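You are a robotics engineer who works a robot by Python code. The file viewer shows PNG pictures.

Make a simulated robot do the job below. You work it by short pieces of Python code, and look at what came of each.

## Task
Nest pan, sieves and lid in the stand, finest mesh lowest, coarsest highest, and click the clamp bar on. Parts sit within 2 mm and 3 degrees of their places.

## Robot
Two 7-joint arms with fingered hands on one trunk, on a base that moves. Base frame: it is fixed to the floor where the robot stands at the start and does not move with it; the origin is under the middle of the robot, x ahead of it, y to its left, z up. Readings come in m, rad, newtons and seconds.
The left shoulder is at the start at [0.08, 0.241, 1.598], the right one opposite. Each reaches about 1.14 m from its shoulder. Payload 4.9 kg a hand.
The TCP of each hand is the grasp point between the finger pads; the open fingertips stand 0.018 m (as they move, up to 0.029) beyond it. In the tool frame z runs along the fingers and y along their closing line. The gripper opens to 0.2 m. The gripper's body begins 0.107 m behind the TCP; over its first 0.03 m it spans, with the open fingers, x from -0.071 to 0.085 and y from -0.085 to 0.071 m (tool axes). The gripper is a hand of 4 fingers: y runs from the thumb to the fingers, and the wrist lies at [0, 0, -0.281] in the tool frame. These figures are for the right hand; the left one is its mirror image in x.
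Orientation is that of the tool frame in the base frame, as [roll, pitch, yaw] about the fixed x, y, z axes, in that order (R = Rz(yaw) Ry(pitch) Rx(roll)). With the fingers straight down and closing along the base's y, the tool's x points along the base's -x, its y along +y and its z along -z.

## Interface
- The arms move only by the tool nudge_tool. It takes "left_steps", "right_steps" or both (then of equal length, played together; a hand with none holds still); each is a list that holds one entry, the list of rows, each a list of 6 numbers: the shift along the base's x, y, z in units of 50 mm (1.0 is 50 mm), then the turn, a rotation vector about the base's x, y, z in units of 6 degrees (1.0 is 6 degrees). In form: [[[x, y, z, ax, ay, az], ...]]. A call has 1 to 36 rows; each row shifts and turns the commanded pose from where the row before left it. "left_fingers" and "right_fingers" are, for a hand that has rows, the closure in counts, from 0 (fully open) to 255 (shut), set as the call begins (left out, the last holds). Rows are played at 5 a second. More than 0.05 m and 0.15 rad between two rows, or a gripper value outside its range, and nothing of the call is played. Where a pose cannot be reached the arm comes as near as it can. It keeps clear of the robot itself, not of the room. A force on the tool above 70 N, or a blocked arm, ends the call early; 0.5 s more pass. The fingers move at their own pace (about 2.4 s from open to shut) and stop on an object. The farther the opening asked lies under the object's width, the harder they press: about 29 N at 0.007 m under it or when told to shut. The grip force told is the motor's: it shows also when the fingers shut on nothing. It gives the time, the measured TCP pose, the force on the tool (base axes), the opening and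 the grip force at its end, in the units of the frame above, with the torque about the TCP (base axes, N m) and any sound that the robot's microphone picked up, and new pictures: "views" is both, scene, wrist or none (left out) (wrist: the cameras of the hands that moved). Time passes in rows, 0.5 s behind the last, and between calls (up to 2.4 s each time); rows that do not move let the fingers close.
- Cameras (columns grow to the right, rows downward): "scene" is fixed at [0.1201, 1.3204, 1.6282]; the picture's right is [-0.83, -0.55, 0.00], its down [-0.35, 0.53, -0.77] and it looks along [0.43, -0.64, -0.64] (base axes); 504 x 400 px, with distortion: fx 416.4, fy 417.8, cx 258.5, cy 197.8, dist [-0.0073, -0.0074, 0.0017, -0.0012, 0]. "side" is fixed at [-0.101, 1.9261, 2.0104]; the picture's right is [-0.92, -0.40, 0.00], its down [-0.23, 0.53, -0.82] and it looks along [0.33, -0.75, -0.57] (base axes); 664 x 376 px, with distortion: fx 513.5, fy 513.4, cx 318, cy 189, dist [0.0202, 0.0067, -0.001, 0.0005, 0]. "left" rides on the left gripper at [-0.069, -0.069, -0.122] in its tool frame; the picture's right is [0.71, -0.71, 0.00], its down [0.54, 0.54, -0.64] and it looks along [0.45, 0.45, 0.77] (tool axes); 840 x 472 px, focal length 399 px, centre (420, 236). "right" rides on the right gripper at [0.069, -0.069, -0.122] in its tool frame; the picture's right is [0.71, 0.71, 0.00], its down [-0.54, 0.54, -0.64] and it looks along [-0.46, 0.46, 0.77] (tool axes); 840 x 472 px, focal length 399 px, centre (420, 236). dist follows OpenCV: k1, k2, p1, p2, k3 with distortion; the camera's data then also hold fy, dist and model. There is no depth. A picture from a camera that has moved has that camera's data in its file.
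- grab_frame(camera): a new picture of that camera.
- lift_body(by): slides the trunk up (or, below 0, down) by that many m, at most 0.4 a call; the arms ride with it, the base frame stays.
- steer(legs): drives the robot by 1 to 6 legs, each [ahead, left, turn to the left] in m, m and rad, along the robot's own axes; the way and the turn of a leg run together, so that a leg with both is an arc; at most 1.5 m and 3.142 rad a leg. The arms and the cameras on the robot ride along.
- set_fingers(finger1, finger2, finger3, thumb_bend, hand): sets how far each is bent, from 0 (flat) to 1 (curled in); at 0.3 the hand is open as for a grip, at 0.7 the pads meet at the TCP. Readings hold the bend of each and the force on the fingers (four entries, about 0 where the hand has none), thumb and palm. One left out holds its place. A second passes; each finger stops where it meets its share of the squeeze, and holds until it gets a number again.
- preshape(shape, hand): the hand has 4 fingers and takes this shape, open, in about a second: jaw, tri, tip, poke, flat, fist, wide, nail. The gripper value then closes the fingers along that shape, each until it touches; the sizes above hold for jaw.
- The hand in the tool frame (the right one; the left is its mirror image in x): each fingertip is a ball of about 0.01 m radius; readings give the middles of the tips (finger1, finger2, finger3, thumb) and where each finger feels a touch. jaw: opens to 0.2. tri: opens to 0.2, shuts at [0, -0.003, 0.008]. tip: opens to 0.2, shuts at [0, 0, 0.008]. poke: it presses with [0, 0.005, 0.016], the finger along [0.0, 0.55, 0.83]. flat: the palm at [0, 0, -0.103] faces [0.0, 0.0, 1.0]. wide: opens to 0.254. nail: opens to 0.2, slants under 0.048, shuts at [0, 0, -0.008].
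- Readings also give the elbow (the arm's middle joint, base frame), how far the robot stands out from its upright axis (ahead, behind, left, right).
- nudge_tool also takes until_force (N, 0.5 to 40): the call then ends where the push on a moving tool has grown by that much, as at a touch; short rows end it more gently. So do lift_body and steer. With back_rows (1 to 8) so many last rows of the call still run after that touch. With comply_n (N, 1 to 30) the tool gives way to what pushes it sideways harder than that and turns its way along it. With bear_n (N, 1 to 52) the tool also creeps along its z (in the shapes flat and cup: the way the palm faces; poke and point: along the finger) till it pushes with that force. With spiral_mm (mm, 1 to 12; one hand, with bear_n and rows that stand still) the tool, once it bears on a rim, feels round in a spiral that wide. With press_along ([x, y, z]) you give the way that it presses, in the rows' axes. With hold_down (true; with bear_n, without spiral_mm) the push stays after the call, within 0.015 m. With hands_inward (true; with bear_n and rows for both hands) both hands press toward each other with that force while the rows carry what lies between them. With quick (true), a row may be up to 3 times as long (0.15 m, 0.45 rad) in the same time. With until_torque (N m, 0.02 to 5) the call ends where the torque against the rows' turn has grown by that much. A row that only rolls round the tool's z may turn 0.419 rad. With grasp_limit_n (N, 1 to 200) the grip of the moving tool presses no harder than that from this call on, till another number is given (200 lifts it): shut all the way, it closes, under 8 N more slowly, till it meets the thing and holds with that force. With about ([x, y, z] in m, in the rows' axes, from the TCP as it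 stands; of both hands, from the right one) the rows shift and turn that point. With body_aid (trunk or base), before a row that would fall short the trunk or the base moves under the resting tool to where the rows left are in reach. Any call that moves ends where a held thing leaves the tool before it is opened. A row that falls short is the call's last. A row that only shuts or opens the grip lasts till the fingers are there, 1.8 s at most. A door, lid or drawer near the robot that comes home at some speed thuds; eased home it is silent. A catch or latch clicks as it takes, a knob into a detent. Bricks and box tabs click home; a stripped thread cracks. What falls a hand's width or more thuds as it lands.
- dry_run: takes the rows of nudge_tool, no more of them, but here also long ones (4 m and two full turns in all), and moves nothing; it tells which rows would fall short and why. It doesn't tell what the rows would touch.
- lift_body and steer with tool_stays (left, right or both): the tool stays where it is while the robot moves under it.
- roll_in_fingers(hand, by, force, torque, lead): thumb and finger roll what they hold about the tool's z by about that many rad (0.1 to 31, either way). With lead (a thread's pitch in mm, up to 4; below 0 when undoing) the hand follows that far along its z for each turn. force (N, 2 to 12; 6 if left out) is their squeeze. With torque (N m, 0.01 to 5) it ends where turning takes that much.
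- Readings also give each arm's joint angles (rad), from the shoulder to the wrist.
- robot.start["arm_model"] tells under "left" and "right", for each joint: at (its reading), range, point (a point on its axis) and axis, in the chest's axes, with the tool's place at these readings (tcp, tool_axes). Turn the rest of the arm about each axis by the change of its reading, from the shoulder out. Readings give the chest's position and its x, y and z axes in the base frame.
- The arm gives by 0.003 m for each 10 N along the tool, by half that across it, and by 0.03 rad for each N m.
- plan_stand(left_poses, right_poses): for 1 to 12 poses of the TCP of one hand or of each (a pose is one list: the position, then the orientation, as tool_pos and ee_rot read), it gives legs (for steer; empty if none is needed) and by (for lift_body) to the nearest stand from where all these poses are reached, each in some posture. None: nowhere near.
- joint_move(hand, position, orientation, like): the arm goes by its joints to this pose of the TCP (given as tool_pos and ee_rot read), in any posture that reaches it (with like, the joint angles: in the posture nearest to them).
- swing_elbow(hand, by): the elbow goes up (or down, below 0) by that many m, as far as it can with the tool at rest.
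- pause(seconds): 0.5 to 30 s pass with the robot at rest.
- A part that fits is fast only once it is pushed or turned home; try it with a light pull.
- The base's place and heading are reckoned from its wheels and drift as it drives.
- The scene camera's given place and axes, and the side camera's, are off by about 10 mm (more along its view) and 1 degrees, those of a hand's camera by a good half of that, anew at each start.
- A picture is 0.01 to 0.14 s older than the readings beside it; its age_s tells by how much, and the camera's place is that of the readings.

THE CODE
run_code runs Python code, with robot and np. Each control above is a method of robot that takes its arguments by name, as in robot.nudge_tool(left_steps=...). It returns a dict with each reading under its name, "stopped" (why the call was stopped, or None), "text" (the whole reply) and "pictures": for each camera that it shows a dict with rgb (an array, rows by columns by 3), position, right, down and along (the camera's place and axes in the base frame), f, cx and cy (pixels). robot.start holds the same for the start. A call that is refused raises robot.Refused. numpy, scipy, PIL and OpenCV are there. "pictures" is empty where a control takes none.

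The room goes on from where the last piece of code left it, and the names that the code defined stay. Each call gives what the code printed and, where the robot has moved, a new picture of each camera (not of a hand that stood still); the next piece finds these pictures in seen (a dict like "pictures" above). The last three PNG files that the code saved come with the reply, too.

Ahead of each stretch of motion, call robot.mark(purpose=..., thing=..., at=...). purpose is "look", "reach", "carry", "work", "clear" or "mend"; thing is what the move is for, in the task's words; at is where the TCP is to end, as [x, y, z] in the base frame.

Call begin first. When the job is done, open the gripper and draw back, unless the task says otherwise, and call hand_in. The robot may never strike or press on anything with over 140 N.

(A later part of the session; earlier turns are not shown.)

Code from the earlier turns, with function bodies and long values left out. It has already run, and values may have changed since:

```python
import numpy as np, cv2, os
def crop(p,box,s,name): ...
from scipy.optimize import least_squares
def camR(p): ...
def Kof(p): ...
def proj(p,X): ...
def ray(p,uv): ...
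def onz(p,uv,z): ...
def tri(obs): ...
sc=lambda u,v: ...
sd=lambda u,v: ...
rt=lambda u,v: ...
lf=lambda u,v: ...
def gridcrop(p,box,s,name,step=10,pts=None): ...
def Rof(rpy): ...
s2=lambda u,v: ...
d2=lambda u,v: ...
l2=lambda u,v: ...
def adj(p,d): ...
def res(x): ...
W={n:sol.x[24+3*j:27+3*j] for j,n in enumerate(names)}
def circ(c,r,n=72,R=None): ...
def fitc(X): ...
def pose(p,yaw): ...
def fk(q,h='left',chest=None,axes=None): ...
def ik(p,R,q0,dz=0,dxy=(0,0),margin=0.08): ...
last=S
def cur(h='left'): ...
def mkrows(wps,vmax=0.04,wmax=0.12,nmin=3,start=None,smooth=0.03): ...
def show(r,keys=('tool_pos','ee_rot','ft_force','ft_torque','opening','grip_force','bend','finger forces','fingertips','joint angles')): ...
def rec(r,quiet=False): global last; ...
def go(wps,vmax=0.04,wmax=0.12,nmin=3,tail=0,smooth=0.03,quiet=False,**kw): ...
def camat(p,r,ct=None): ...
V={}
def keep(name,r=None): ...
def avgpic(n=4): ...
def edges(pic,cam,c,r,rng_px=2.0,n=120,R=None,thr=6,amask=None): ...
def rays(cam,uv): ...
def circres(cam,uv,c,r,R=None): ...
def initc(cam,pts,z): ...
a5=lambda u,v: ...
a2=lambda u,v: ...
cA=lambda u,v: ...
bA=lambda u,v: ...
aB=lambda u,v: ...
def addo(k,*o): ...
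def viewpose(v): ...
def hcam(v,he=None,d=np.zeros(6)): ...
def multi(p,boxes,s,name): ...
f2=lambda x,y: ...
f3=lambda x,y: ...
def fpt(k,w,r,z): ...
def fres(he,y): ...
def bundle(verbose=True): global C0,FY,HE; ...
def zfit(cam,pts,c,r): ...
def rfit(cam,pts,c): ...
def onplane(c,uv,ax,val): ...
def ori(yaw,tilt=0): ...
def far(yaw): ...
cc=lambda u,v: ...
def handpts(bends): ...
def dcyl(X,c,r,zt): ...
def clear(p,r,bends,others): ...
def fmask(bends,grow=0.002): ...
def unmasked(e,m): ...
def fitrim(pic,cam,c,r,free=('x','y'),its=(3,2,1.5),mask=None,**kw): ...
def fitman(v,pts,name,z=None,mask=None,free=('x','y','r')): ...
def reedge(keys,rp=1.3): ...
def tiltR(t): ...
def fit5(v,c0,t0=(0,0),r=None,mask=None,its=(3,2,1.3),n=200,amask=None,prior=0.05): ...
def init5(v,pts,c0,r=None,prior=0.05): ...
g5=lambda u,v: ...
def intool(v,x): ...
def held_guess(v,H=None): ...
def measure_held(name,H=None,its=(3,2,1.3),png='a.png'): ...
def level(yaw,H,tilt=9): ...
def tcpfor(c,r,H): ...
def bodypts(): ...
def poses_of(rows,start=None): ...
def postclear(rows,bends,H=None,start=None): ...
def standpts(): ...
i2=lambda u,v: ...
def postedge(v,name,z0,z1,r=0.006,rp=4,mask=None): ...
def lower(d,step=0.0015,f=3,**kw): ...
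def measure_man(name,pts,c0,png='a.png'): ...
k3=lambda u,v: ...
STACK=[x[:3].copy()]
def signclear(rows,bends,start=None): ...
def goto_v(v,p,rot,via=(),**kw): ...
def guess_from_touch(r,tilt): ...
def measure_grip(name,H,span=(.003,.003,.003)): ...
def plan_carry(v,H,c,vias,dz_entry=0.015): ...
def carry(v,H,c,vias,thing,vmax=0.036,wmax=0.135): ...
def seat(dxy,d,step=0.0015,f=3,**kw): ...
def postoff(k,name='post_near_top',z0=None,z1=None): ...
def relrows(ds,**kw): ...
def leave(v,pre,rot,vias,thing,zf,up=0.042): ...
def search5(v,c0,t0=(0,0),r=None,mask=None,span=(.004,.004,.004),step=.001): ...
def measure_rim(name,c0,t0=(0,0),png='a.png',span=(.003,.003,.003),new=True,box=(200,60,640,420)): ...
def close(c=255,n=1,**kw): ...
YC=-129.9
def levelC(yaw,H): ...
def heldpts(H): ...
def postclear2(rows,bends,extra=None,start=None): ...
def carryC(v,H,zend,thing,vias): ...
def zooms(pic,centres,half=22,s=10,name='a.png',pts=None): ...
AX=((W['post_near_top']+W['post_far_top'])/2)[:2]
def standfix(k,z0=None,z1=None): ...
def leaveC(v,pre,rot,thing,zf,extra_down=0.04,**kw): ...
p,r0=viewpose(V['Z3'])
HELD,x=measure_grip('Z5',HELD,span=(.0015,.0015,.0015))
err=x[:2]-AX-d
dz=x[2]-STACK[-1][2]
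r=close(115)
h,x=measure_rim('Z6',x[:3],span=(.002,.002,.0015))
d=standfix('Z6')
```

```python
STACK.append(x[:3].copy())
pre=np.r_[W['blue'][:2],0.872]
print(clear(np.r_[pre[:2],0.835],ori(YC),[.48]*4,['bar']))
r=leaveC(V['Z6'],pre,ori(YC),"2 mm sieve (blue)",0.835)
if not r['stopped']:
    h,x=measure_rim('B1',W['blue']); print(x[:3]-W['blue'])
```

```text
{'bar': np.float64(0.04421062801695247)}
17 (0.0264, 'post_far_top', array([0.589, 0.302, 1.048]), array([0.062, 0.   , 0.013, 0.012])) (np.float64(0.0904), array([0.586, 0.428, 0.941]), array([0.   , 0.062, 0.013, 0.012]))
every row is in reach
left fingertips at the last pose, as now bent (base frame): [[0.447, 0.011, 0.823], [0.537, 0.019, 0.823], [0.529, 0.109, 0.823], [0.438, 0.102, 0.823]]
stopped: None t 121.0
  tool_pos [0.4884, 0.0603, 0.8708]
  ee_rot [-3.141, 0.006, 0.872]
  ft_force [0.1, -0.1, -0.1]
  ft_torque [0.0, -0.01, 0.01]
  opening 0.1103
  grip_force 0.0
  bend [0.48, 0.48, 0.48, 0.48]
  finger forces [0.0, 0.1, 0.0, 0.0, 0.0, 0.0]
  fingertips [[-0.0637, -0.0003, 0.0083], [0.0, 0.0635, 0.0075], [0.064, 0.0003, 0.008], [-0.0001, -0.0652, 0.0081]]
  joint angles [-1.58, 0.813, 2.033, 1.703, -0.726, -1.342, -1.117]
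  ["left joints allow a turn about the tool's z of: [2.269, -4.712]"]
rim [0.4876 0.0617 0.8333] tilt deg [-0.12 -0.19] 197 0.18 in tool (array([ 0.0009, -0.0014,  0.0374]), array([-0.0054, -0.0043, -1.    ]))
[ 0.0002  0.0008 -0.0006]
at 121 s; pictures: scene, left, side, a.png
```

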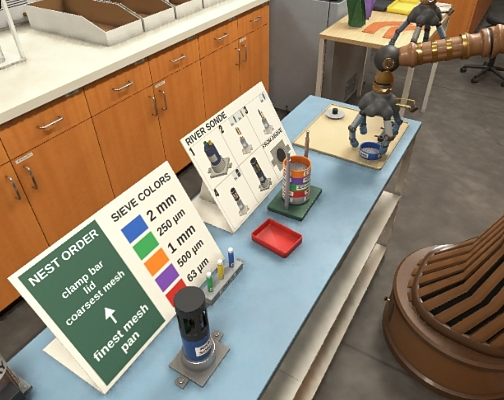

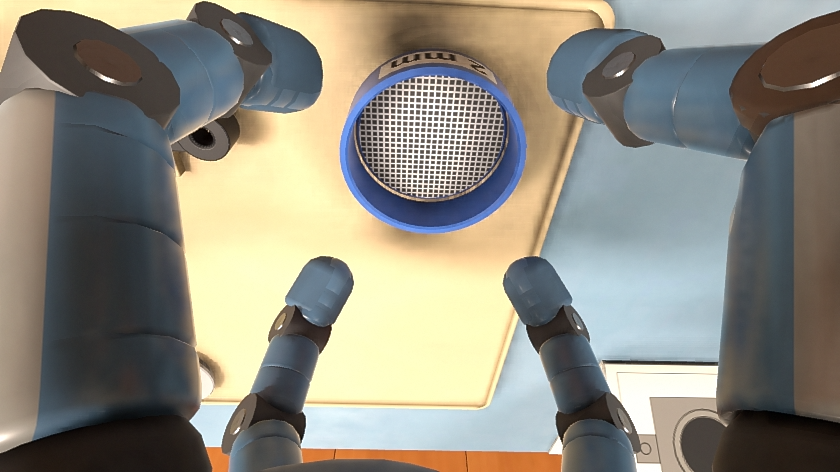

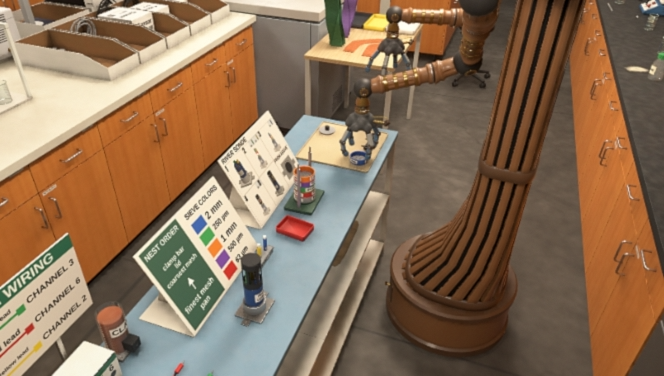

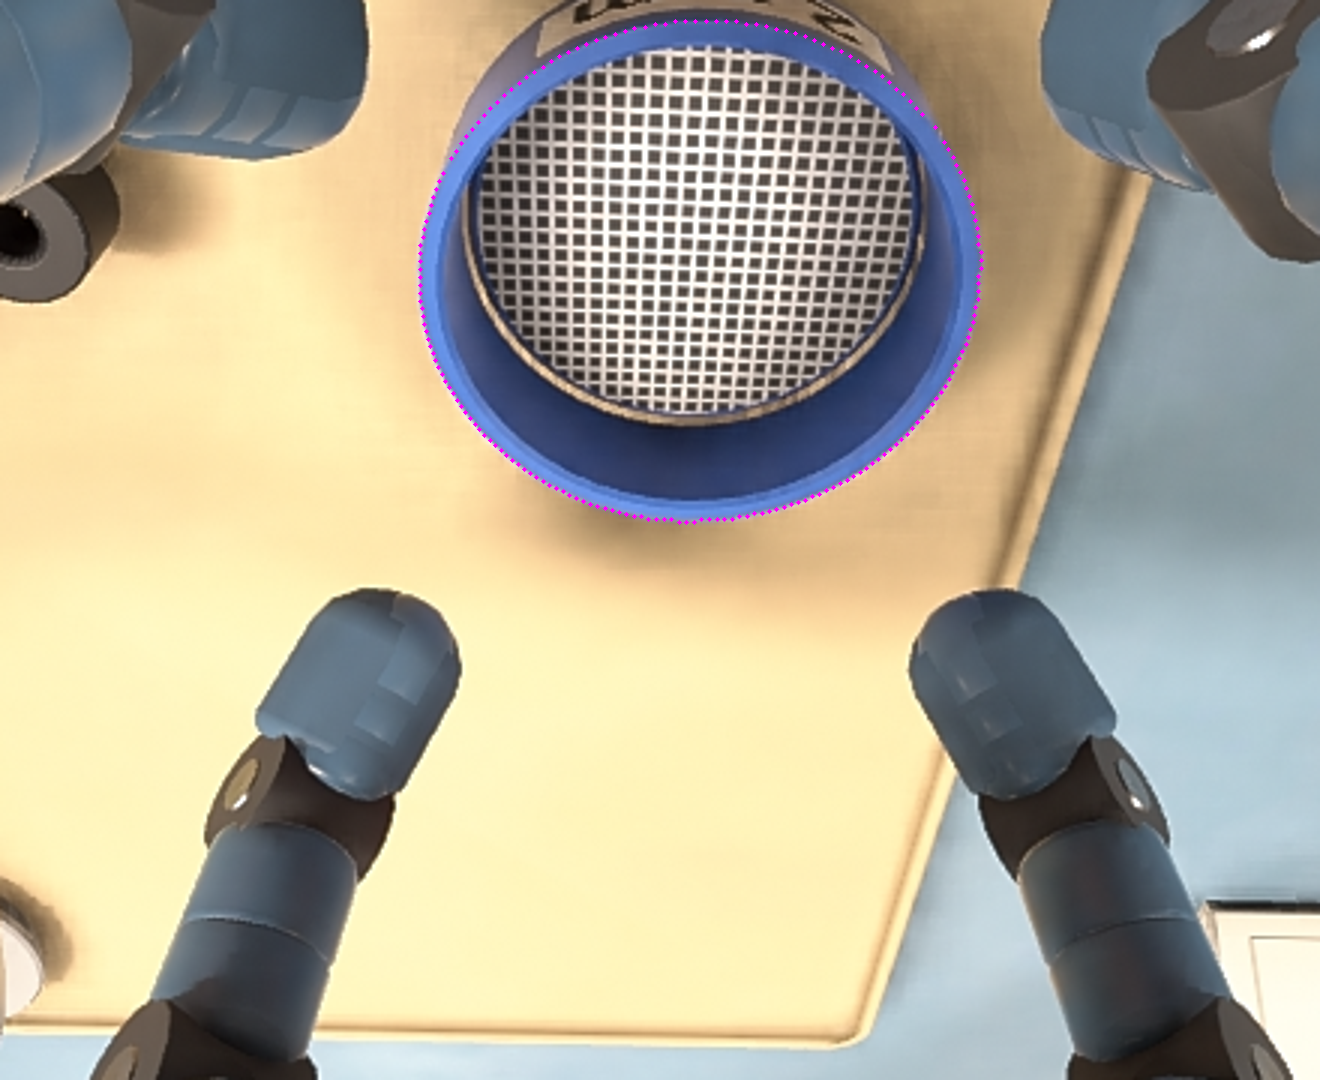

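```python
r=goto_v(V['B1'],x[:3]+[0,0,0.001],ori(YC),vmax=0.012,tail=0)
h,x=measure_rim('B3',x[:3],png=None)
if np.abs(h[0][:2]).max()<0.003 and h[0][2]<0.004:
    r=close(175,grasp_limit_n=8)
    HELD,x=measure_grip('B4',h,span=(.002,.002,.002))
    ff=np.array(r['left_finger forces'])
    if ff[[0,1,2,4]].min()>3 and np.abs(HELD[0][:2]).max()<0.003:
        p,r0=viewpose(V['B4'])
        r=carryC(V['B4'],HELD,0.982,"2 mm sieve (blue)",[(p+[0,0,0.06],None)])
        if not r['stopped']:
            HELD,x=measure_grip('B5',HELD,span=(.001,.001,.001)); d=standfix('B5'); err=x[:2]-AX-d; print('err',err)
```

```text
stopped: None t 122.5
  tool_pos [0.4866, 0.0614, 0.8347]
  ee_rot [-3.14, -0.005, 0.871]
  ft_force [0.3, 0.0, -0.3]
  ft_torque [0.03, 0.02, 0.01]
  opening 0.1103
  grip_force 0.1
  bend [0.48, 0.48, 0.48, 0.48]
  finger forces [0.1, 0.0, 0.0, 0.0, 0.0, 0.1]
  fingertips [[-0.0637, -0.0003, 0.0083], [0.0, 0.0635, 0.0075], [0.064, 0.0003, 0.008], [-0.0001, -0.0652, 0.0081]]
  joint angles [-1.573, 0.773, 2.051, 1.618, -0.703, -1.276, -1.087]
  ["left joints allow a turn about the tool's z of: [2.269, -4.712]"]
  touch None
rim [0.4869 0.0609 0.833 ] tilt deg [-0.06 -0.12] 183 0.18 in tool (array([-0.0004,  0.0005,  0.001 ]), array([ 0.0038, -0.0031, -1.    ]))
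stopped: None t 123.9
  tool_pos [0.487, 0.0614, 0.8347]
  ee_rot [-3.14, -0.005, 0.871]
  ft_force [-0.5, 0.6, -0.5]
  ft_torque [-0.02, 0.0, 0.0]
  opening 0.08
  grip_force 8.1
  bend [0.55, 0.55, 0.55, 0.54]
  finger forces [6.2, 5.9, 6.0, 0.1, 5.2, 0.1]
  fingertips [[-0.0477, -0.0004, 0.0083], [0.0005, 0.0477, 0.0066], [0.0492, 0.0004, 0.0079], [-0.0006, -0.048, 0.0064]]
  joint angles [-1.571, 0.773, 2.049, 1.618, -0.703, -1.276, -1.087]
  ["left joints allow a turn about the tool's z of: [2.269, -4.712]"]
  touch [[-0.0405, -0.0006, 0.0083], [-0.0008, 0.0413, 0.0079], [0.0415, 0.0012, 0.0075], [0.0005, -0.0413, 0.0072]]
rim [0.4871 0.0621 0.8334] tilt deg [ 0.04 -0.  ] 144 0.19 in tool (array([ 0.0003, -0.0004,  0.0007]), array([ 0.0036, -0.0005, -1.    ]))
19 (0.0132, 'post_far_top', array([0.585, 0.419, 1.054]), array([-0.029,  0.029,  0.029,  0.   ])) (np.float64(0.1218), array([0.585, 0.427, 0.983]), array([ 0.   ,  0.064, -0.009,  0.014]))
every row is in reach
left fingertips at the last pose, as now bent (base frame): [[0.555, 0.39, 0.975], [0.623, 0.396, 0.977], [0.617, 0.465, 0.976], [0.549, 0.458, 0.976]]
stopped: None t 128.1
  tool_pos [0.5874, 0.4268, 0.9839]
  ee_rot [-3.14, -0.003, 0.871]
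  ft_force [-0.8, 0.1, -0.2]
  ft_torque [-0.01, 0.0, 0.0]
  opening 0.08
  grip_force 8.2
  bend [0.55, 0.55, 0.55, 0.54]
  finger forces [6.1, 5.6, 6.0, 0.0, 4.9, 0.0]
  fingertips [[-0.0477, -0.0004, 0.0083], [0.0005, 0.0477, 0.0066], [0.049, 0.0004, 0.0075], [-0.0006, -0.048, 0.0064]]
  joint angles [-0.661, 0.705, 1.576, 1.696, -0.705, -1.662, -1.693]
  ["left joints allow a turn about the tool's z of: [1.745, -5.061]"]
  touch [[-0.0399, -0.0003, 0.0086], [-0.0008, 0.042, 0.0068], [0.0408, 0.0007, 0.0071], [0.0009, -0.0412, 0.0076]]
rim [0.5872 0.4285 0.9828] tilt deg [-0.03 -0.17] 137 0.2 in tool (array([ 0.0004, -0.0002,  0.0007]), array([ 0.0025, -0.0037, -1.    ]))
  post_near_top 18 z 0.83 1.008 off mm -0.98 0.09
  post_far_top 4 z 0.961 0.983 off mm 0.45 0.08
err [0.0006 0.0007]
at 128 s; pictures: scene, left, side, a.png
```

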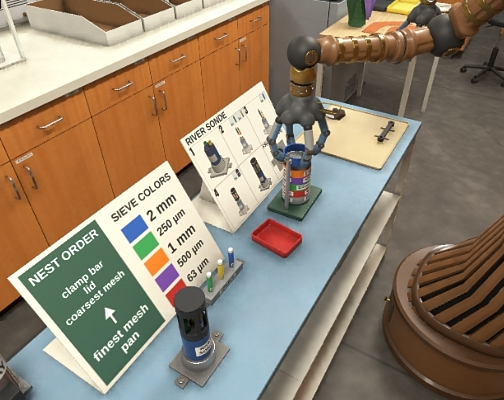

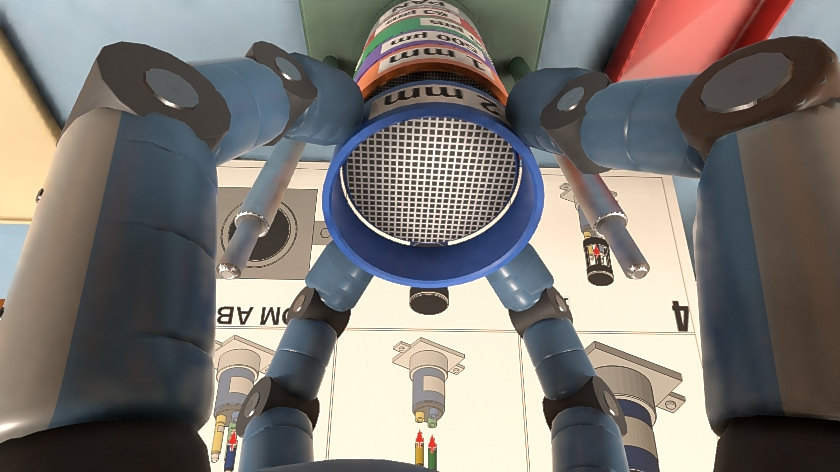

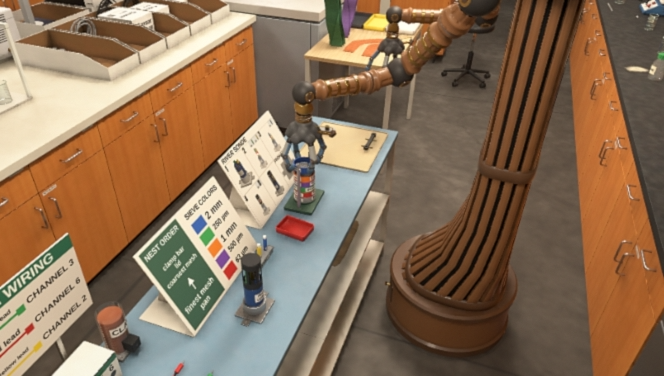

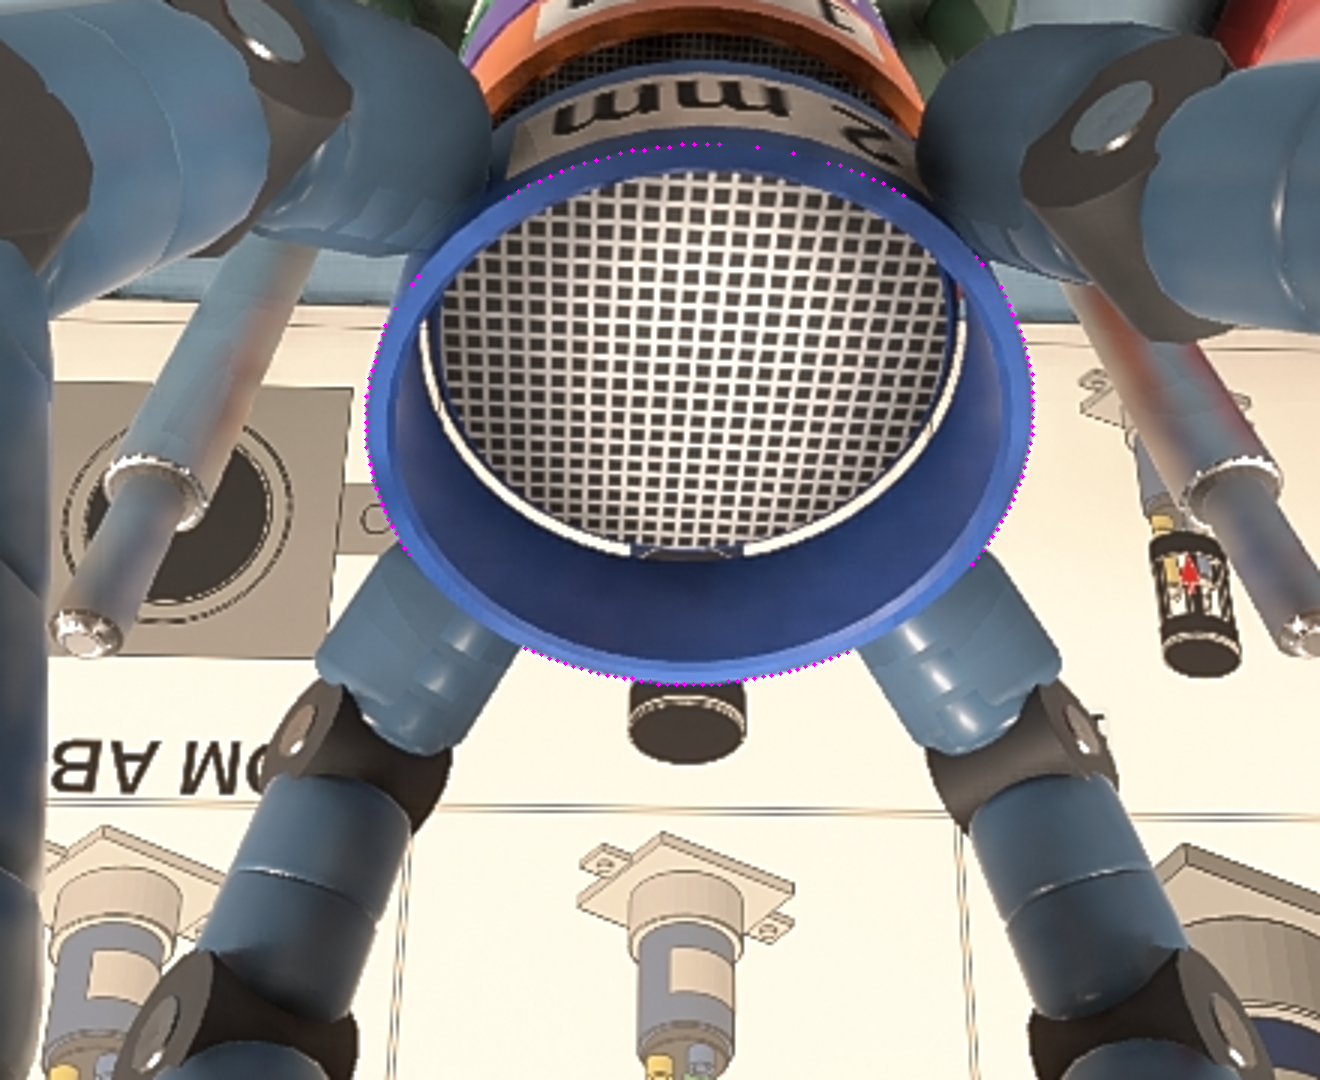

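```python
r=seat([-0.0007,-0.0007],0.022,step=0.0016)
HELD,x=measure_grip('B6',HELD,span=(.0015,.0015,.0015)); d=standfix('B6'); err=x[:2]-AX-d; dz=x[2]-STACK[-1][2]; print('err',err,'dz',dz)
if r['stopped'] and 0.0215<dz<0.0255 and np.linalg.norm(err)<0.0011 and np.abs(x[3:]).max()<0.012:
    robot.mark(purpose="clear",thing="2 mm sieve (blue)",at=[float(AX[0]),float(AX[1]),1.05])
    r=close(115)
    h,x=measure_rim('B7',x[:3],span=(.002,.002,.0015)); d=standfix('B7'); print('err',x[:2]-AX-d,'dz',x[2]-STACK[-1][2])
```

```text
stopped: stopped in row 13 (left hand): the force on the tool changed by as much as was asked; the commanded pose now lies on the row's line, as far along as the tool got t 131.3
  tool_pos [0.5861, 0.426, 0.9661]
  ee_rot [-3.14, -0.005, 0.871]
  ft_force [0.3, 0.0, 0.1]
  ft_torque [0.02, 0.02, -0.03]
  opening 0.08
  grip_force 8.3
  bend [0.55, 0.55, 0.55, 0.54]
  finger forces [6.5, 5.3, 6.0, 0.0, 5.3, 0.0]
  fingertips [[-0.0477, -0.0004, 0.0083], [-0.0001, 0.0492, 0.0077], [0.049, 0.0004, 0.0075], [-0.0006, -0.048, 0.0064]]
  joint angles [-0.665, 0.688, 1.587, 1.669, -0.686, -1.634, -1.677]
  ["left joints allow a turn about the tool's z of: [1.745, -5.061]", "stopped in row 13 (left hand): the force on the tool changed by as much as was asked; the commanded pose now lies on the row's line, as far along as the tool got"]
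  touch [[-0.0396, -0.0014, 0.0082], [-0.0009, 0.0413, 0.0081], [0.0411, 0.0011, 0.0077], [0.0011, -0.0418, 0.0067]]
rim [0.5859 0.4266 0.9651] tilt deg [ 0.11 -0.05] 141 0.21 in tool (array([ 0.0005, -0.0003,  0.0007]), array([ 0.002 ,  0.0007, -1.    ]))
  post_near_top 11 z 0.944 1.001 off mm -1.17 0.05
  post_far_top 6 z 0.938 0.972 off mm -0.93 0.15
err [ 0.0001 -0.0001] dz 0.023249413537499763
stopped: None t 132.6
  tool_pos [0.5857, 0.4259, 0.9658]
  ee_rot [-3.14, -0.005, 0.871]
  ft_force [-0.1, 0.1, -0.2]
  ft_torque [0.03, -0.03, -0.02]
  opening 0.1093
  grip_force 0.1
  bend [0.48, 0.48, 0.49, 0.48]
  finger forces [0.0, 0.1, 0.0, 0.1, 0.1, 0.0]
  fingertips [[-0.0641, -0.001, 0.0079], [-0.0002, 0.0646, 0.0069], [0.0642, -0.0004, 0.0079], [-0.0002, -0.0644, 0.0073]]
  joint angles [-0.667, 0.688, 1.587, 1.669, -0.686, -1.632, -1.677]
  ["left joints allow a turn about the tool's z of: [1.745, -5.061]"]
  touch None
rim [0.5852 0.4267 0.9648] tilt deg [ 0.02 -0.16] 180 0.18 in tool (array([ 0.0004, -0.0007,  0.0007]), array([ 0.0021, -0.0021, -1.    ]))
  post_near_top 28 z 0.888 1.008 off mm -1.14 0.08
  post_far_top 20 z 0.893 1.0 off mm -0.88 0.16
err [-0.0006 -0.0001] dz 0.022909715403660047
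at 133 s; pictures: scene, left, side, a.png
```

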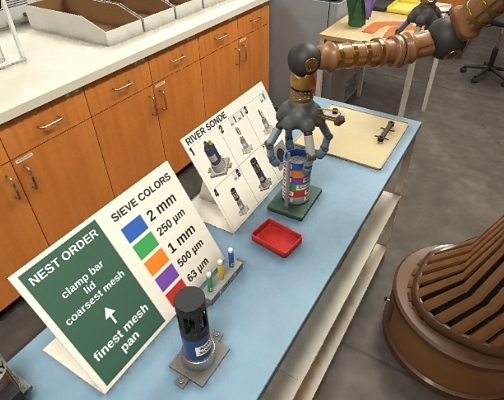

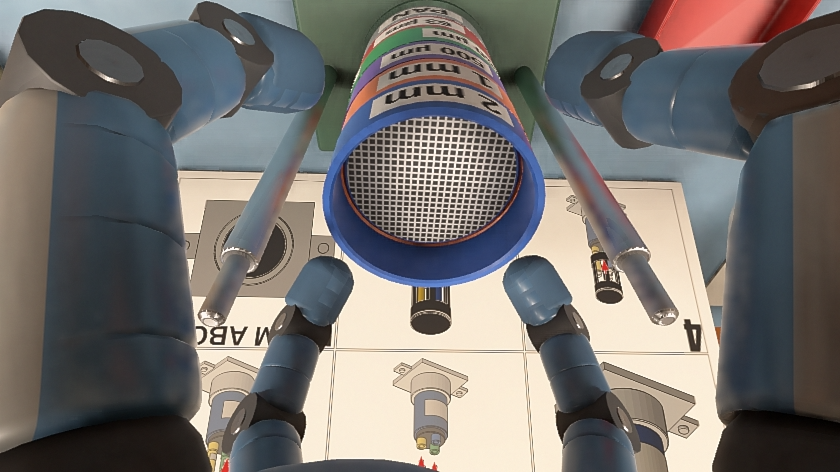

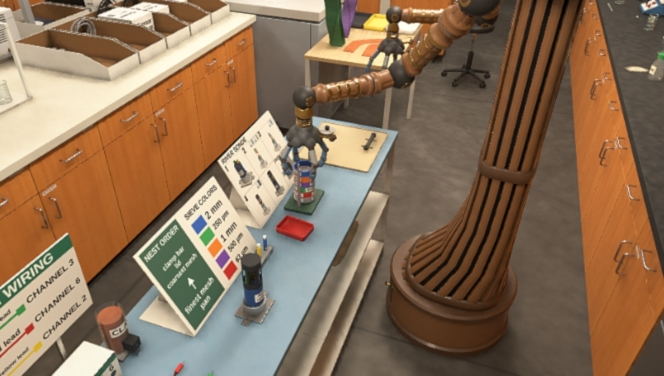

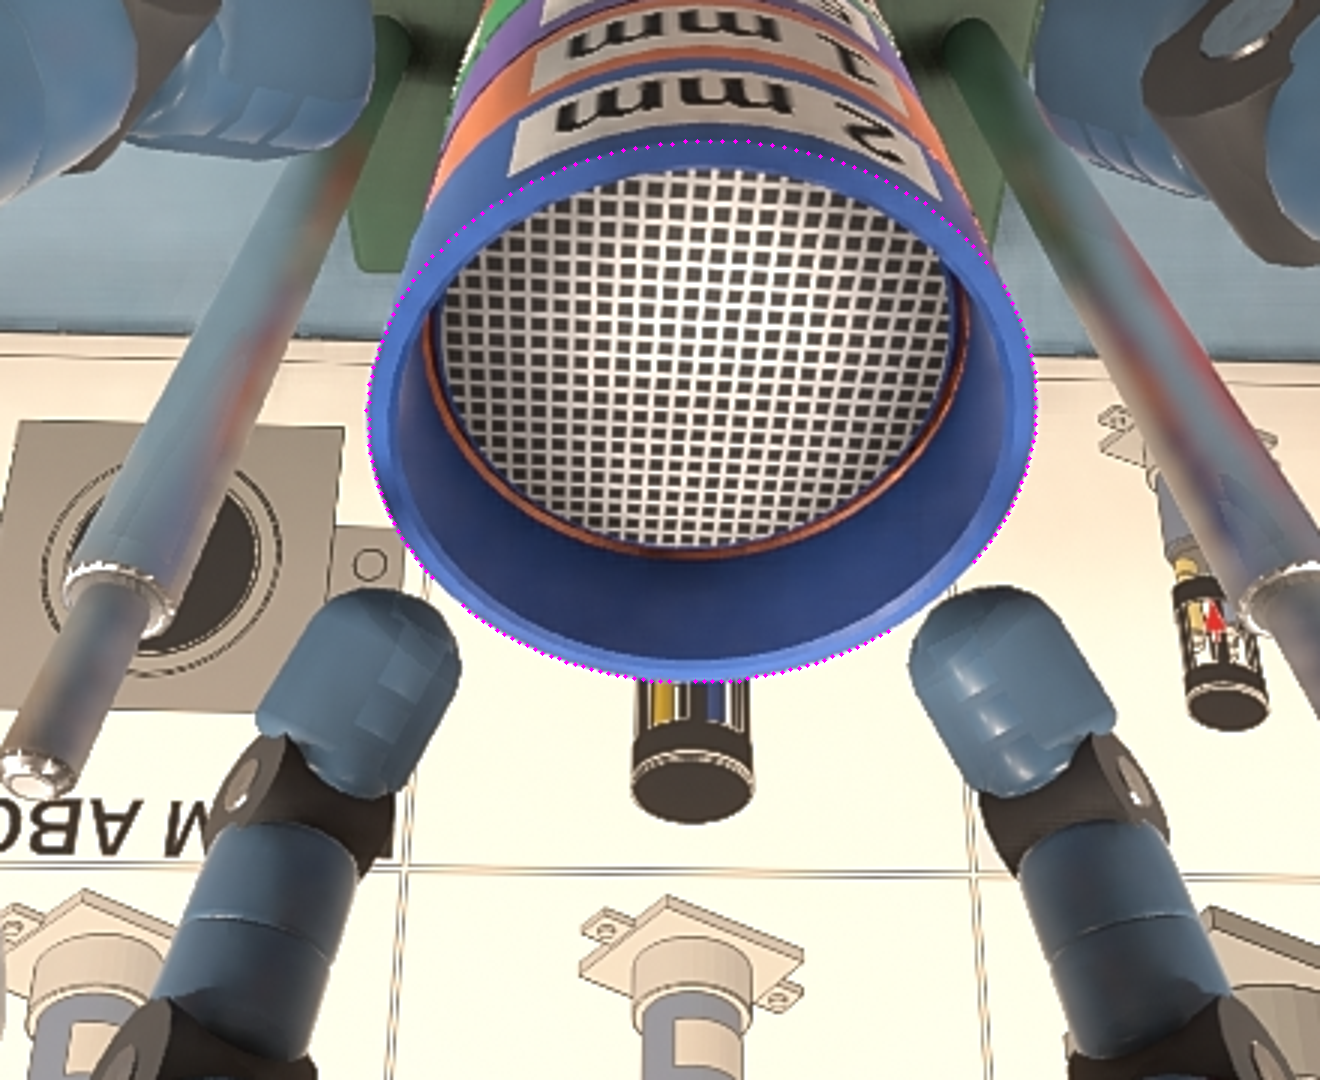

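```python
STACK.append(np.r_[x[:2],0.9652])
# knob top centre in two views
kt,res_=tri([(hcam(V['B2']),np.array([380/6,304/6])),(hcam(V['Z1']),np.array([211.5,167.5])),(hcam(V['H']),np.array(k3(1111,775)))]); print('knob top',kt,res_)
cB2=hcam(V['B2']); cZ=hcam(V['Z1'])
pB=np.array([(1035,420),(1000,240),(930,110),(960,610),(860,670),(740,686),(500,630),(300,510),(130,345)])/6
pZ=np.array([k3(333,300),k3(300,190),k3(290,395),k3(220,450),k3(140,465),k3(50,452)])
s=least_squares(lambda y:np.r_[circres(cB2,pB,y[:3],y[3]),circres(cZ,pZ,y[:3],y[3])],[.72,-.135,.812,.041],x_scale=.001); print('disc top',s.x,s.fun.round(1)); LID=s.x.copy()
pk=np.array([(460,101),(560,140),(640,225),(667,290)])/6
s=least_squares(lambda y:circres(cB2,pk,LID[:3],y[0]),[.011],x_scale=.001); print('knob r at foot',s.x,s.fun.round(1))
pk=np.array([(236,220),(330,152),(470,230),(552,370),(470,438),(300,370)])/6
s=least_squares(lambda y:circres(cB2,pk,np.r_[y[:2],kt[2]-0.001],y[2]),[.72,-.135,.011],x_scale=.001); print('knob',s.x,s.fun.round(1))
print(robot.plan_stand(left_poses=[pose([kt[0],kt[1],0.83],-130),pose([kt[0],kt[1],0.9],-130)]))
```

```text
knob top [ 0.7196 -0.1371  0.832 ] [array([ 2.4, -0.5]), array([-0.5,  0.4]), array([1. , 0.7])]
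disc top [ 0.7193 -0.1371  0.815   0.04  ] [-0.2  0.1 -0.6 -0.7 -0.4 -0.2  0.5  0.6  0.7  1.7  1.5 -2.5 -0.7  0.1  0.5]
knob r at foot [0.0104] [ 0.7 -0.3 -0.7  0. ]
knob [ 0.7207 -0.1368  0.011 ] [-0.6  0.4 -0.5  0.5 -0.8  1.2]
{'stopped': None, 'text': 'legs: [[0.075, -0.075, 0.0]]\nby: -0.3', 'legs': [[0.075, -0.075, 0.0]], 'by': -0.3, 'pictures': {}}
at 133 s; pictures: scene, side
```

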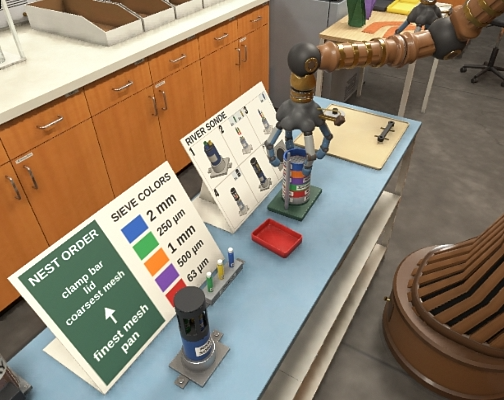

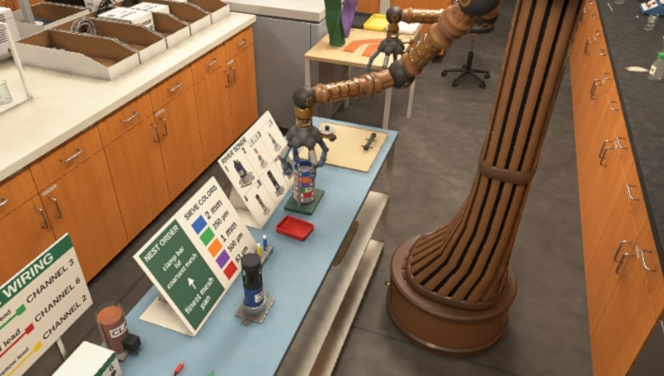

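```python
KN=np.array([0.7202,-0.137,0.8325])
st=viewpose(V['B7']); p=st[0]
full=mkrows([(np.r_[p[:2],1.052],None),((p[0]+0.01,0.29,1.05),None),(np.r_[KN[:2],0.955],ori(YC))],0.04,0.12,start=st,smooth=0.016)
print(len(full),postclear2(full,last['left_bend'],start=st)); t=robot.dry_run(left_steps=[full])['text']; print(t)
assert 'every row is in reach' in t
rows1=mkrows([(np.r_[p[:2],1.052],None),((p[0]+0.01,0.29,1.05),None)],0.04,0.12,start=st,smooth=0.016)
print(postclear2(rows1,last['left_bend'],start=st))
r=rec(robot.nudge_tool(left_steps=[rows1]),quiet=True); print(r['stopped'])
robot.mark(purpose="reach",thing="lid",at=[0.72,-0.137,0.834])
r=go([(np.r_[KN[:2],0.955],ori(YC))],left_fingers=185)
if not r['stopped']:
    r=rec(robot.lift_body(by=-0.085)); print(r['right_tool_pos'],r['chest position'])
v=keep('L1'); v['pic']=avgpic(3)
gridcrop(v['pic'],(200,0,640,360),3,'a.png',pts=proj(hcam(v),np.vstack([circ(KN,0.011,16),circ(np.r_[KN[:2],0.813],0.0408,40)])))
```

```text
19 (0.0289, 'post_far_top', array([0.593, 0.327, 1.051]), array([0.06 , 0.   , 0.014, 0.012]))
every row is in reach
left fingertips at the last pose, as now bent (base frame): [[0.678, -0.185, 0.948], [0.769, -0.177, 0.948], [0.761, -0.087, 0.947], [0.671, -0.095, 0.948]]
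(0.0286, 'post_far_top', array([0.593, 0.319, 1.05 ]), array([0.06 , 0.   , 0.014, 0.012]))
None
stopped: None t 138.3
  tool_pos [0.72, -0.1383, 0.9532]
  ee_rot [3.138, 0.002, 0.874]
  ft_force [0.1, -0.2, 0.3]
  ft_torque [0.01, 0.0, 0.03]
  opening 0.0546
  grip_force 0.1
  bend [0.59, 0.59, 0.59, 0.59]
  finger forces [0.0, 0.0, 0.1, 0.1, 0.1, 0.1]
  fingertips [[-0.0369, -0.0005, 0.0076], [0.0008, 0.037, 0.0077], [0.0376, -0.0002, 0.0074], [-0.0001, -0.0376, 0.0076]]
  joint angles [-0.967, 1.002, 1.4, 0.824, -1.026, -1.302, -0.578]
  ["left joints allow a turn about the tool's z of: [2.618, -3.491]"]
stopped: None t 139.9
  tool_pos [0.7202, -0.1384, 0.8685]
  ee_rot [3.136, 0.002, 0.874]
  ft_force [0.0, 0.2, -0.4]
  ft_torque [-0.02, -0.02, 0.05]
  opening 0.0546
  grip_force 0.0
  bend [0.59, 0.59, 0.59, 0.59]
  finger forces [0.1, 0.0, 0.0, 0.1, 0.0, 0.0]
  fingertips [[-0.0369, -0.0005, 0.0076], [0.0008, 0.037, 0.0077], [0.0376, -0.0002, 0.0074], [-0.0001, -0.0376, 0.0076]]
  joint angles [-0.97, 1.011, 1.419, 0.827, -1.044, -1.297, -0.583]
[0.5293, -0.4779, 0.9302] [0.0049, -0.0047, 1.5141]
at 140 s; pictures: scene, right, left, side, a.png
```

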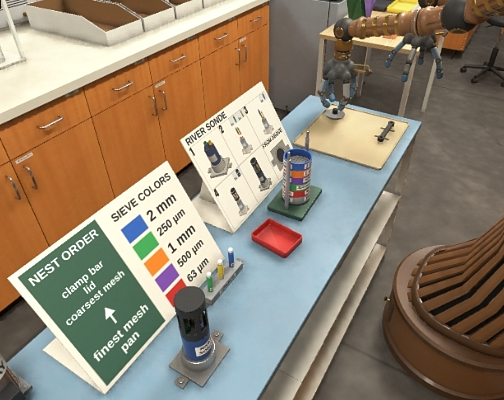

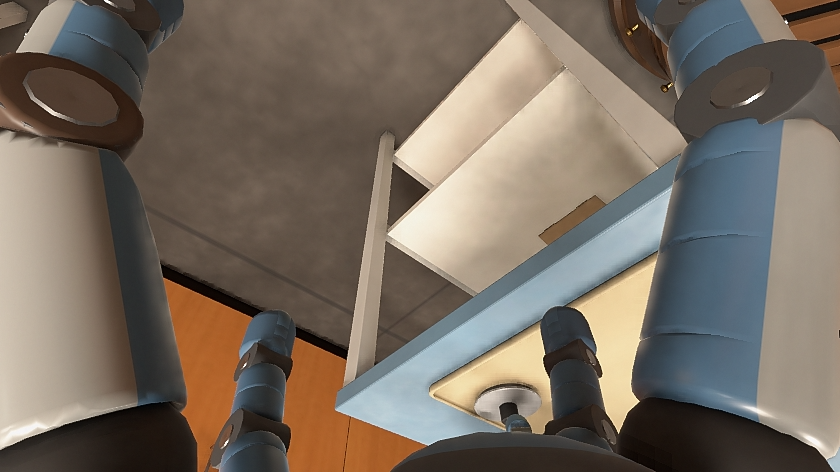

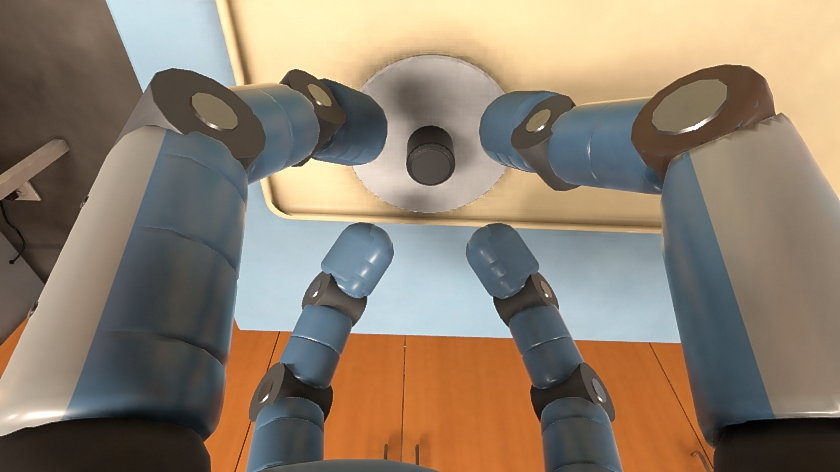

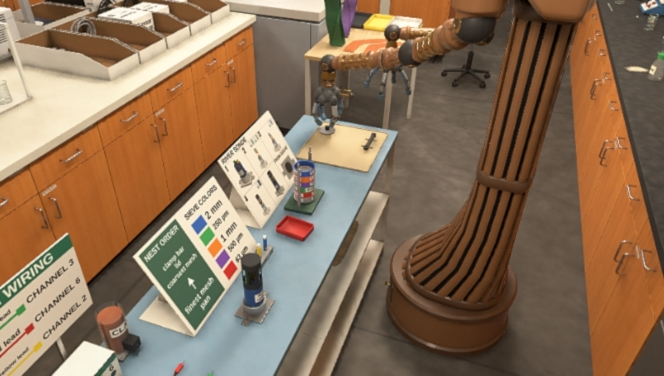

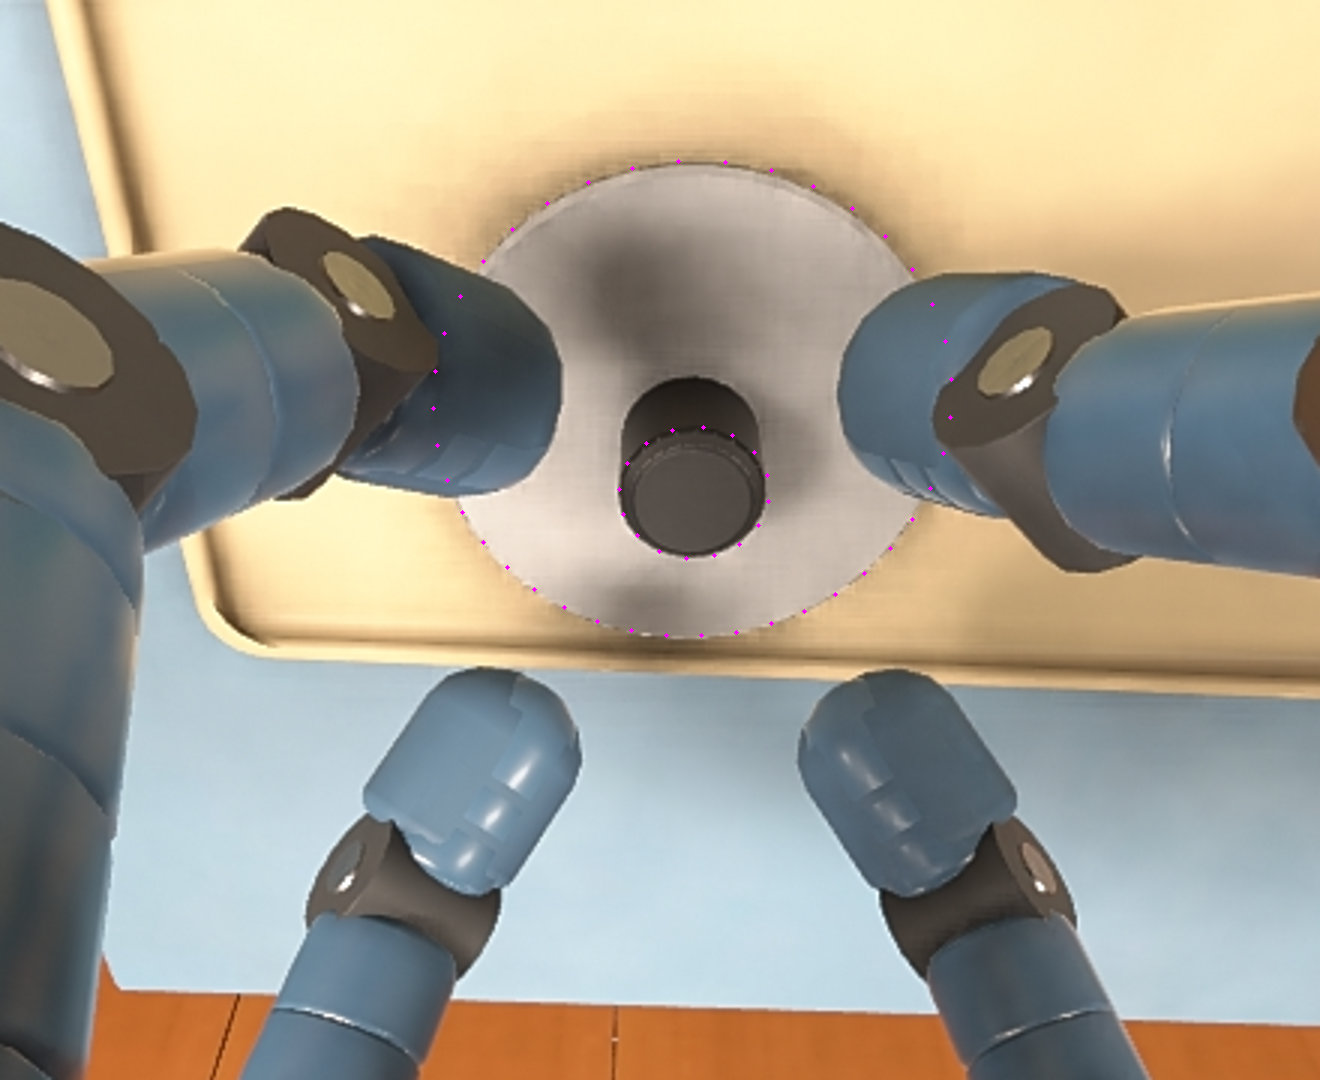

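```python
print(cur())
from PIL import Image
Image.fromarray(V['L1']['pic']['rgb'] if 'pic' in V['L1'] else V['L1']['rgb']).save('a.png')
print(V['L1'].keys())
```

```text
(array([ 0.7202, -0.1384,  0.8685]), Rotation.from_matrix(array([[ 0.6418,  0.7669,  0.003 ],
                            [ 0.7669, -0.6417, -0.0051],
                            [-0.002 ,  0.0056, -1.    ]])))
dict_keys(['pic', 'pos', 'rot', 'r'])
at 140 s; pictures: a.png
```

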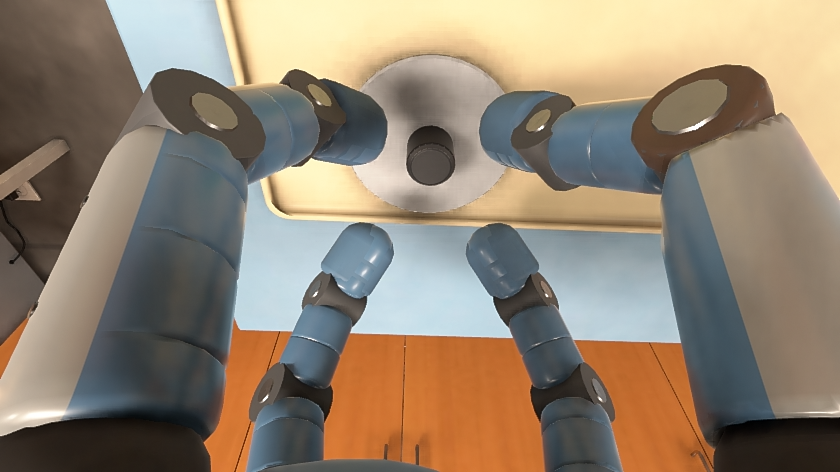

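```python
v=V['L1']; cam=hcam(v); m=fmask(v['r']['left_bend'],-0.002)
print(viewpose(v)[0])
pts=np.vstack([proj(cam,circ(np.r_[KN[:2],0.813],0.0408)),proj(cam,circ(np.array(KN),0.011))])
gridcrop(v['pic'],(330,40,540,230),5,'a.png',pts=pts)
```

```text
[ 0.7203 -0.1376  0.8682]
at 140 s; pictures: a.png
```

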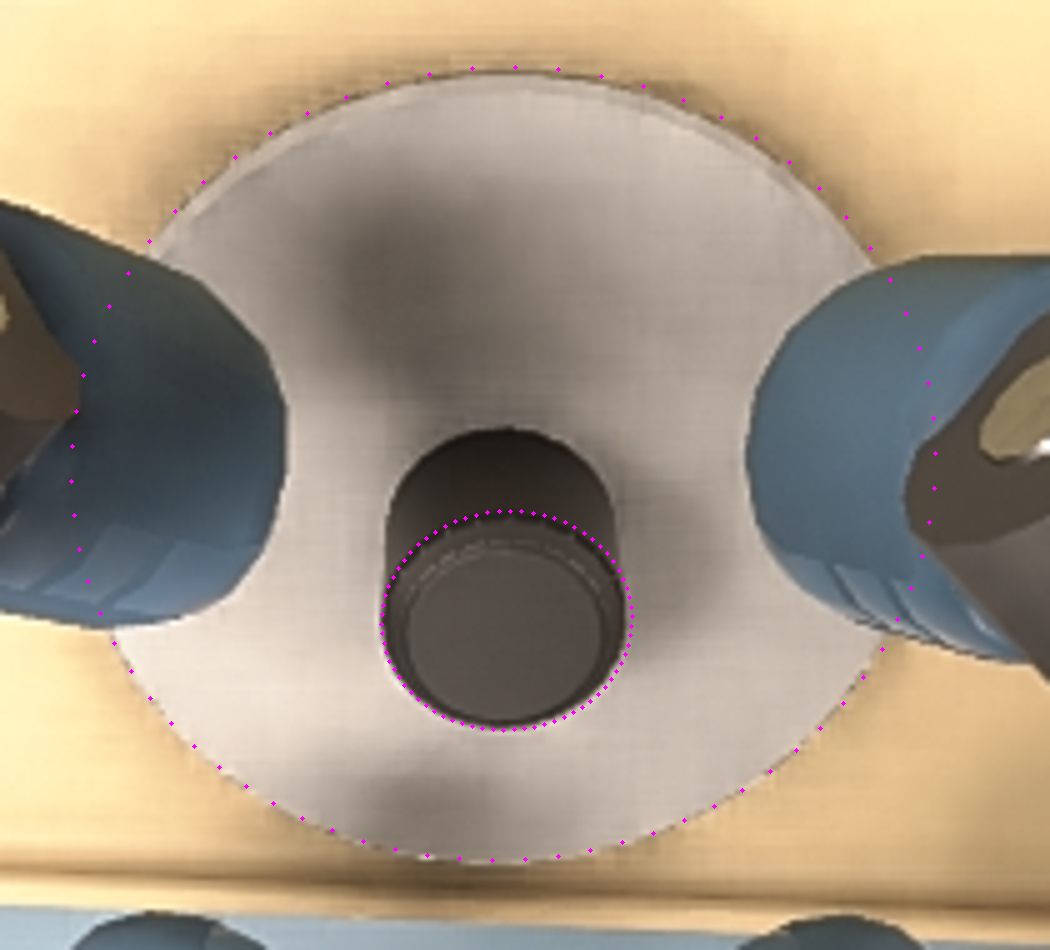

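```python
cam=hcam(v)
def cp(u,w,box=(330,40),s=5): return [box[0]+u/s,box[1]+w/s]
top=np.array([cp(510,90),cp(400,103),cp(620,103),cp(250,178),cp(780,178),cp(500,862),cp(300,818),cp(700,818),cp(130,670),cp(870,670)])
for z in (0.812,0.814,0.816):
    s=least_squares(lambda y:circres(cam,top,np.r_[y[:2],z],y[2]),[0.72,-0.137,0.04],x_scale=.001); print(z,s.x,s.fun.round(1))
kb=np.array([cp(505,428),cp(440,447),cp(570,447),cp(388,520),cp(615,520)])
for z in (0.812,0.814,0.816):
    s=least_squares(lambda y:circres(cam,kb,np.r_[y[:2],z],y[2]),[0.72,-0.137,0.01],x_scale=.001); print('knob base',z,s.x,s.fun.round(1))
kt=np.array([cp(505,548),cp(505,720),cp(407,635),cp(603,635),cp(435,575),cp(575,575)])
for z in (0.83,0.832,0.834,0.836):
    s=least_squares(lambda y:circres(cam,kt,np.r_[y[:2],z],y[2]),[0.72,-0.137,0.01],x_scale=.001); print('knob top',z,s.x,s.fun.round(1))
print(last['left_tips'] if 'left_tips' in last else last.keys())
```

```text
0.812 [ 0.7219 -0.1365  0.0404] [ 0.1  0.3  0.  -0.8  0.  -0.5 -0.2  0.   0.7  0.1]
0.814 [ 0.7209 -0.1367  0.04  ] [ 0.1  0.3  0.  -0.8  0.  -0.5 -0.2  0.   0.7  0.1]
0.816 [ 0.7198 -0.1369  0.0395] [ 0.1  0.3  0.  -0.8  0.  -0.5 -0.2  0.   0.7  0.1]
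knob base 0.812 [ 0.7225 -0.1368  0.011 ] [ 0.1 -0.2  0.1  0.1 -0.1]
knob base 0.814 [ 0.7214 -0.1369  0.0109] [ 0.1 -0.2  0.1  0.1 -0.1]
knob base 0.816 [ 0.7204 -0.1371  0.0108] [ 0.1 -0.2  0.1  0.1 -0.1]
knob top 0.83 [ 0.7229 -0.1368  0.0088] [ 0.2  0.1 -0.1  0.   0.  -0.2]
knob top 0.832 [ 0.7218 -0.137   0.0087] [ 0.2  0.1 -0.1  0.   0.  -0.2]
knob top 0.834 [ 0.7206 -0.1372  0.0086] [ 0.2  0.1 -0.1  0.   0.  -0.2]
knob top 0.836 [ 0.7194 -0.1373  0.0085] [ 0.2  0.1 -0.1  0.   0.  -0.2]
dict_keys(['stopped', 'text', 'time_s', 'left_tool_pos', 'left_ee_rot', 'left_ft_force', 'left_ft_torque', 'left_opening', 'left_grip_force', 'left_shape', 'left_bend', 'left_finger forces', 'left_fingertips', 'left_joint angles', 'left_elbow', 'right_tool_pos', 'right_ee_rot', 'right_ft_force', 'right_ft_torque', 'right_opening', 'right_grip_force', 'right_shape', 'right_bend', 'right_finger forces', 'right_fingertips', 'right_joint angles', 'right_elbow', 'trunk travel left (down, up)', 'robot x, y, heading', 'stands out', 'chest position', 'chest axes', 'pictures'])
at 140 s; pictures: none, as the robot has not moved
```

```python
KN=np.array([0.7207,-0.1370,0.834])
robot.mark(purpose="reach",thing="lid",at=[0.7207,-0.137,0.8358])
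r=goto_v(V['L1'],np.array([0.7207,-0.1370,0.8358]),ori(YC),vmax=0.012,tail=0,until_force=4)
print(r['left_fingertips'])
if not r['stopped']:
    close(255,grasp_limit_n=8)
    print(last['left_fingertips'],last['left_finger forces'])
    keep('L2')
```

```text
stopped: None t 141.8
  tool_pos [0.7223, -0.1355, 0.8361]
  ee_rot [3.14, 0.005, 0.883]
  ft_force [-0.6, 0.0, -0.2]
  ft_torque [0.01, 0.01, 0.02]
  opening 0.0546
  grip_force 0.0
  bend [0.59, 0.59, 0.59, 0.59]
  finger forces [0.0, 0.1, 0.0, 0.1, 0.1, 0.0]
  fingertips [[-0.0369, -0.0005, 0.0076], [0.0008, 0.037, 0.0077], [0.0376, -0.0002, 0.0074], [-0.0001, -0.0376, 0.0076]]
  joint angles [-0.904, 0.988, 1.393, 0.695, -1.049, -1.232, -0.517]
  ["left joints allow a turn about the tool's z of: [2.618, -3.491]"]
  touch None
[[-0.0369, -0.0005, 0.0076], [0.0008, 0.037, 0.0077], [0.0376, -0.0002, 0.0074], [-0.0001, -0.0376, 0.0076]]
stopped: None t 147.0
  tool_pos [0.7228, -0.1354, 0.836]
  ee_rot [3.14, 0.005, 0.883]
  ft_force [1.0, 0.1, 0.2]
  ft_torque [0.02, 0.02, 0.01]
  opening 0.0341
  grip_force 8.1
  bend [0.68, 0.68, 0.66, 0.61]
  finger forces [8.8, 3.5, 8.0, 0.0, 0.0, 0.0]
  fingertips [[-0.0163, -0.0012, 0.008], [0.0006, 0.0177, 0.0064], [0.0204, -0.0017, 0.0066], [-0.0002, -0.0261, 0.005]]
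  joint angles [-0.902, 0.988, 1.393, 0.693, -1.049, -1.232, -0.517]
  ["left joints allow a turn about the tool's z of: [2.618, -3.491]"]
  touch [[-0.0094, -0.0002, 0.0086], [0.0026, 0.0112, 0.0059], [0.0124, 0.0002, 0.0081], None]
[[-0.0163, -0.0012, 0.008], [0.0006, 0.0177, 0.0064], [0.0204, -0.0017, 0.0066], [-0.0002, -0.0261, 0.005]] [8.8, 3.5, 8.0, 0.0, 0.0, 0.0]
at 147 s; pictures: scene, left, side
```

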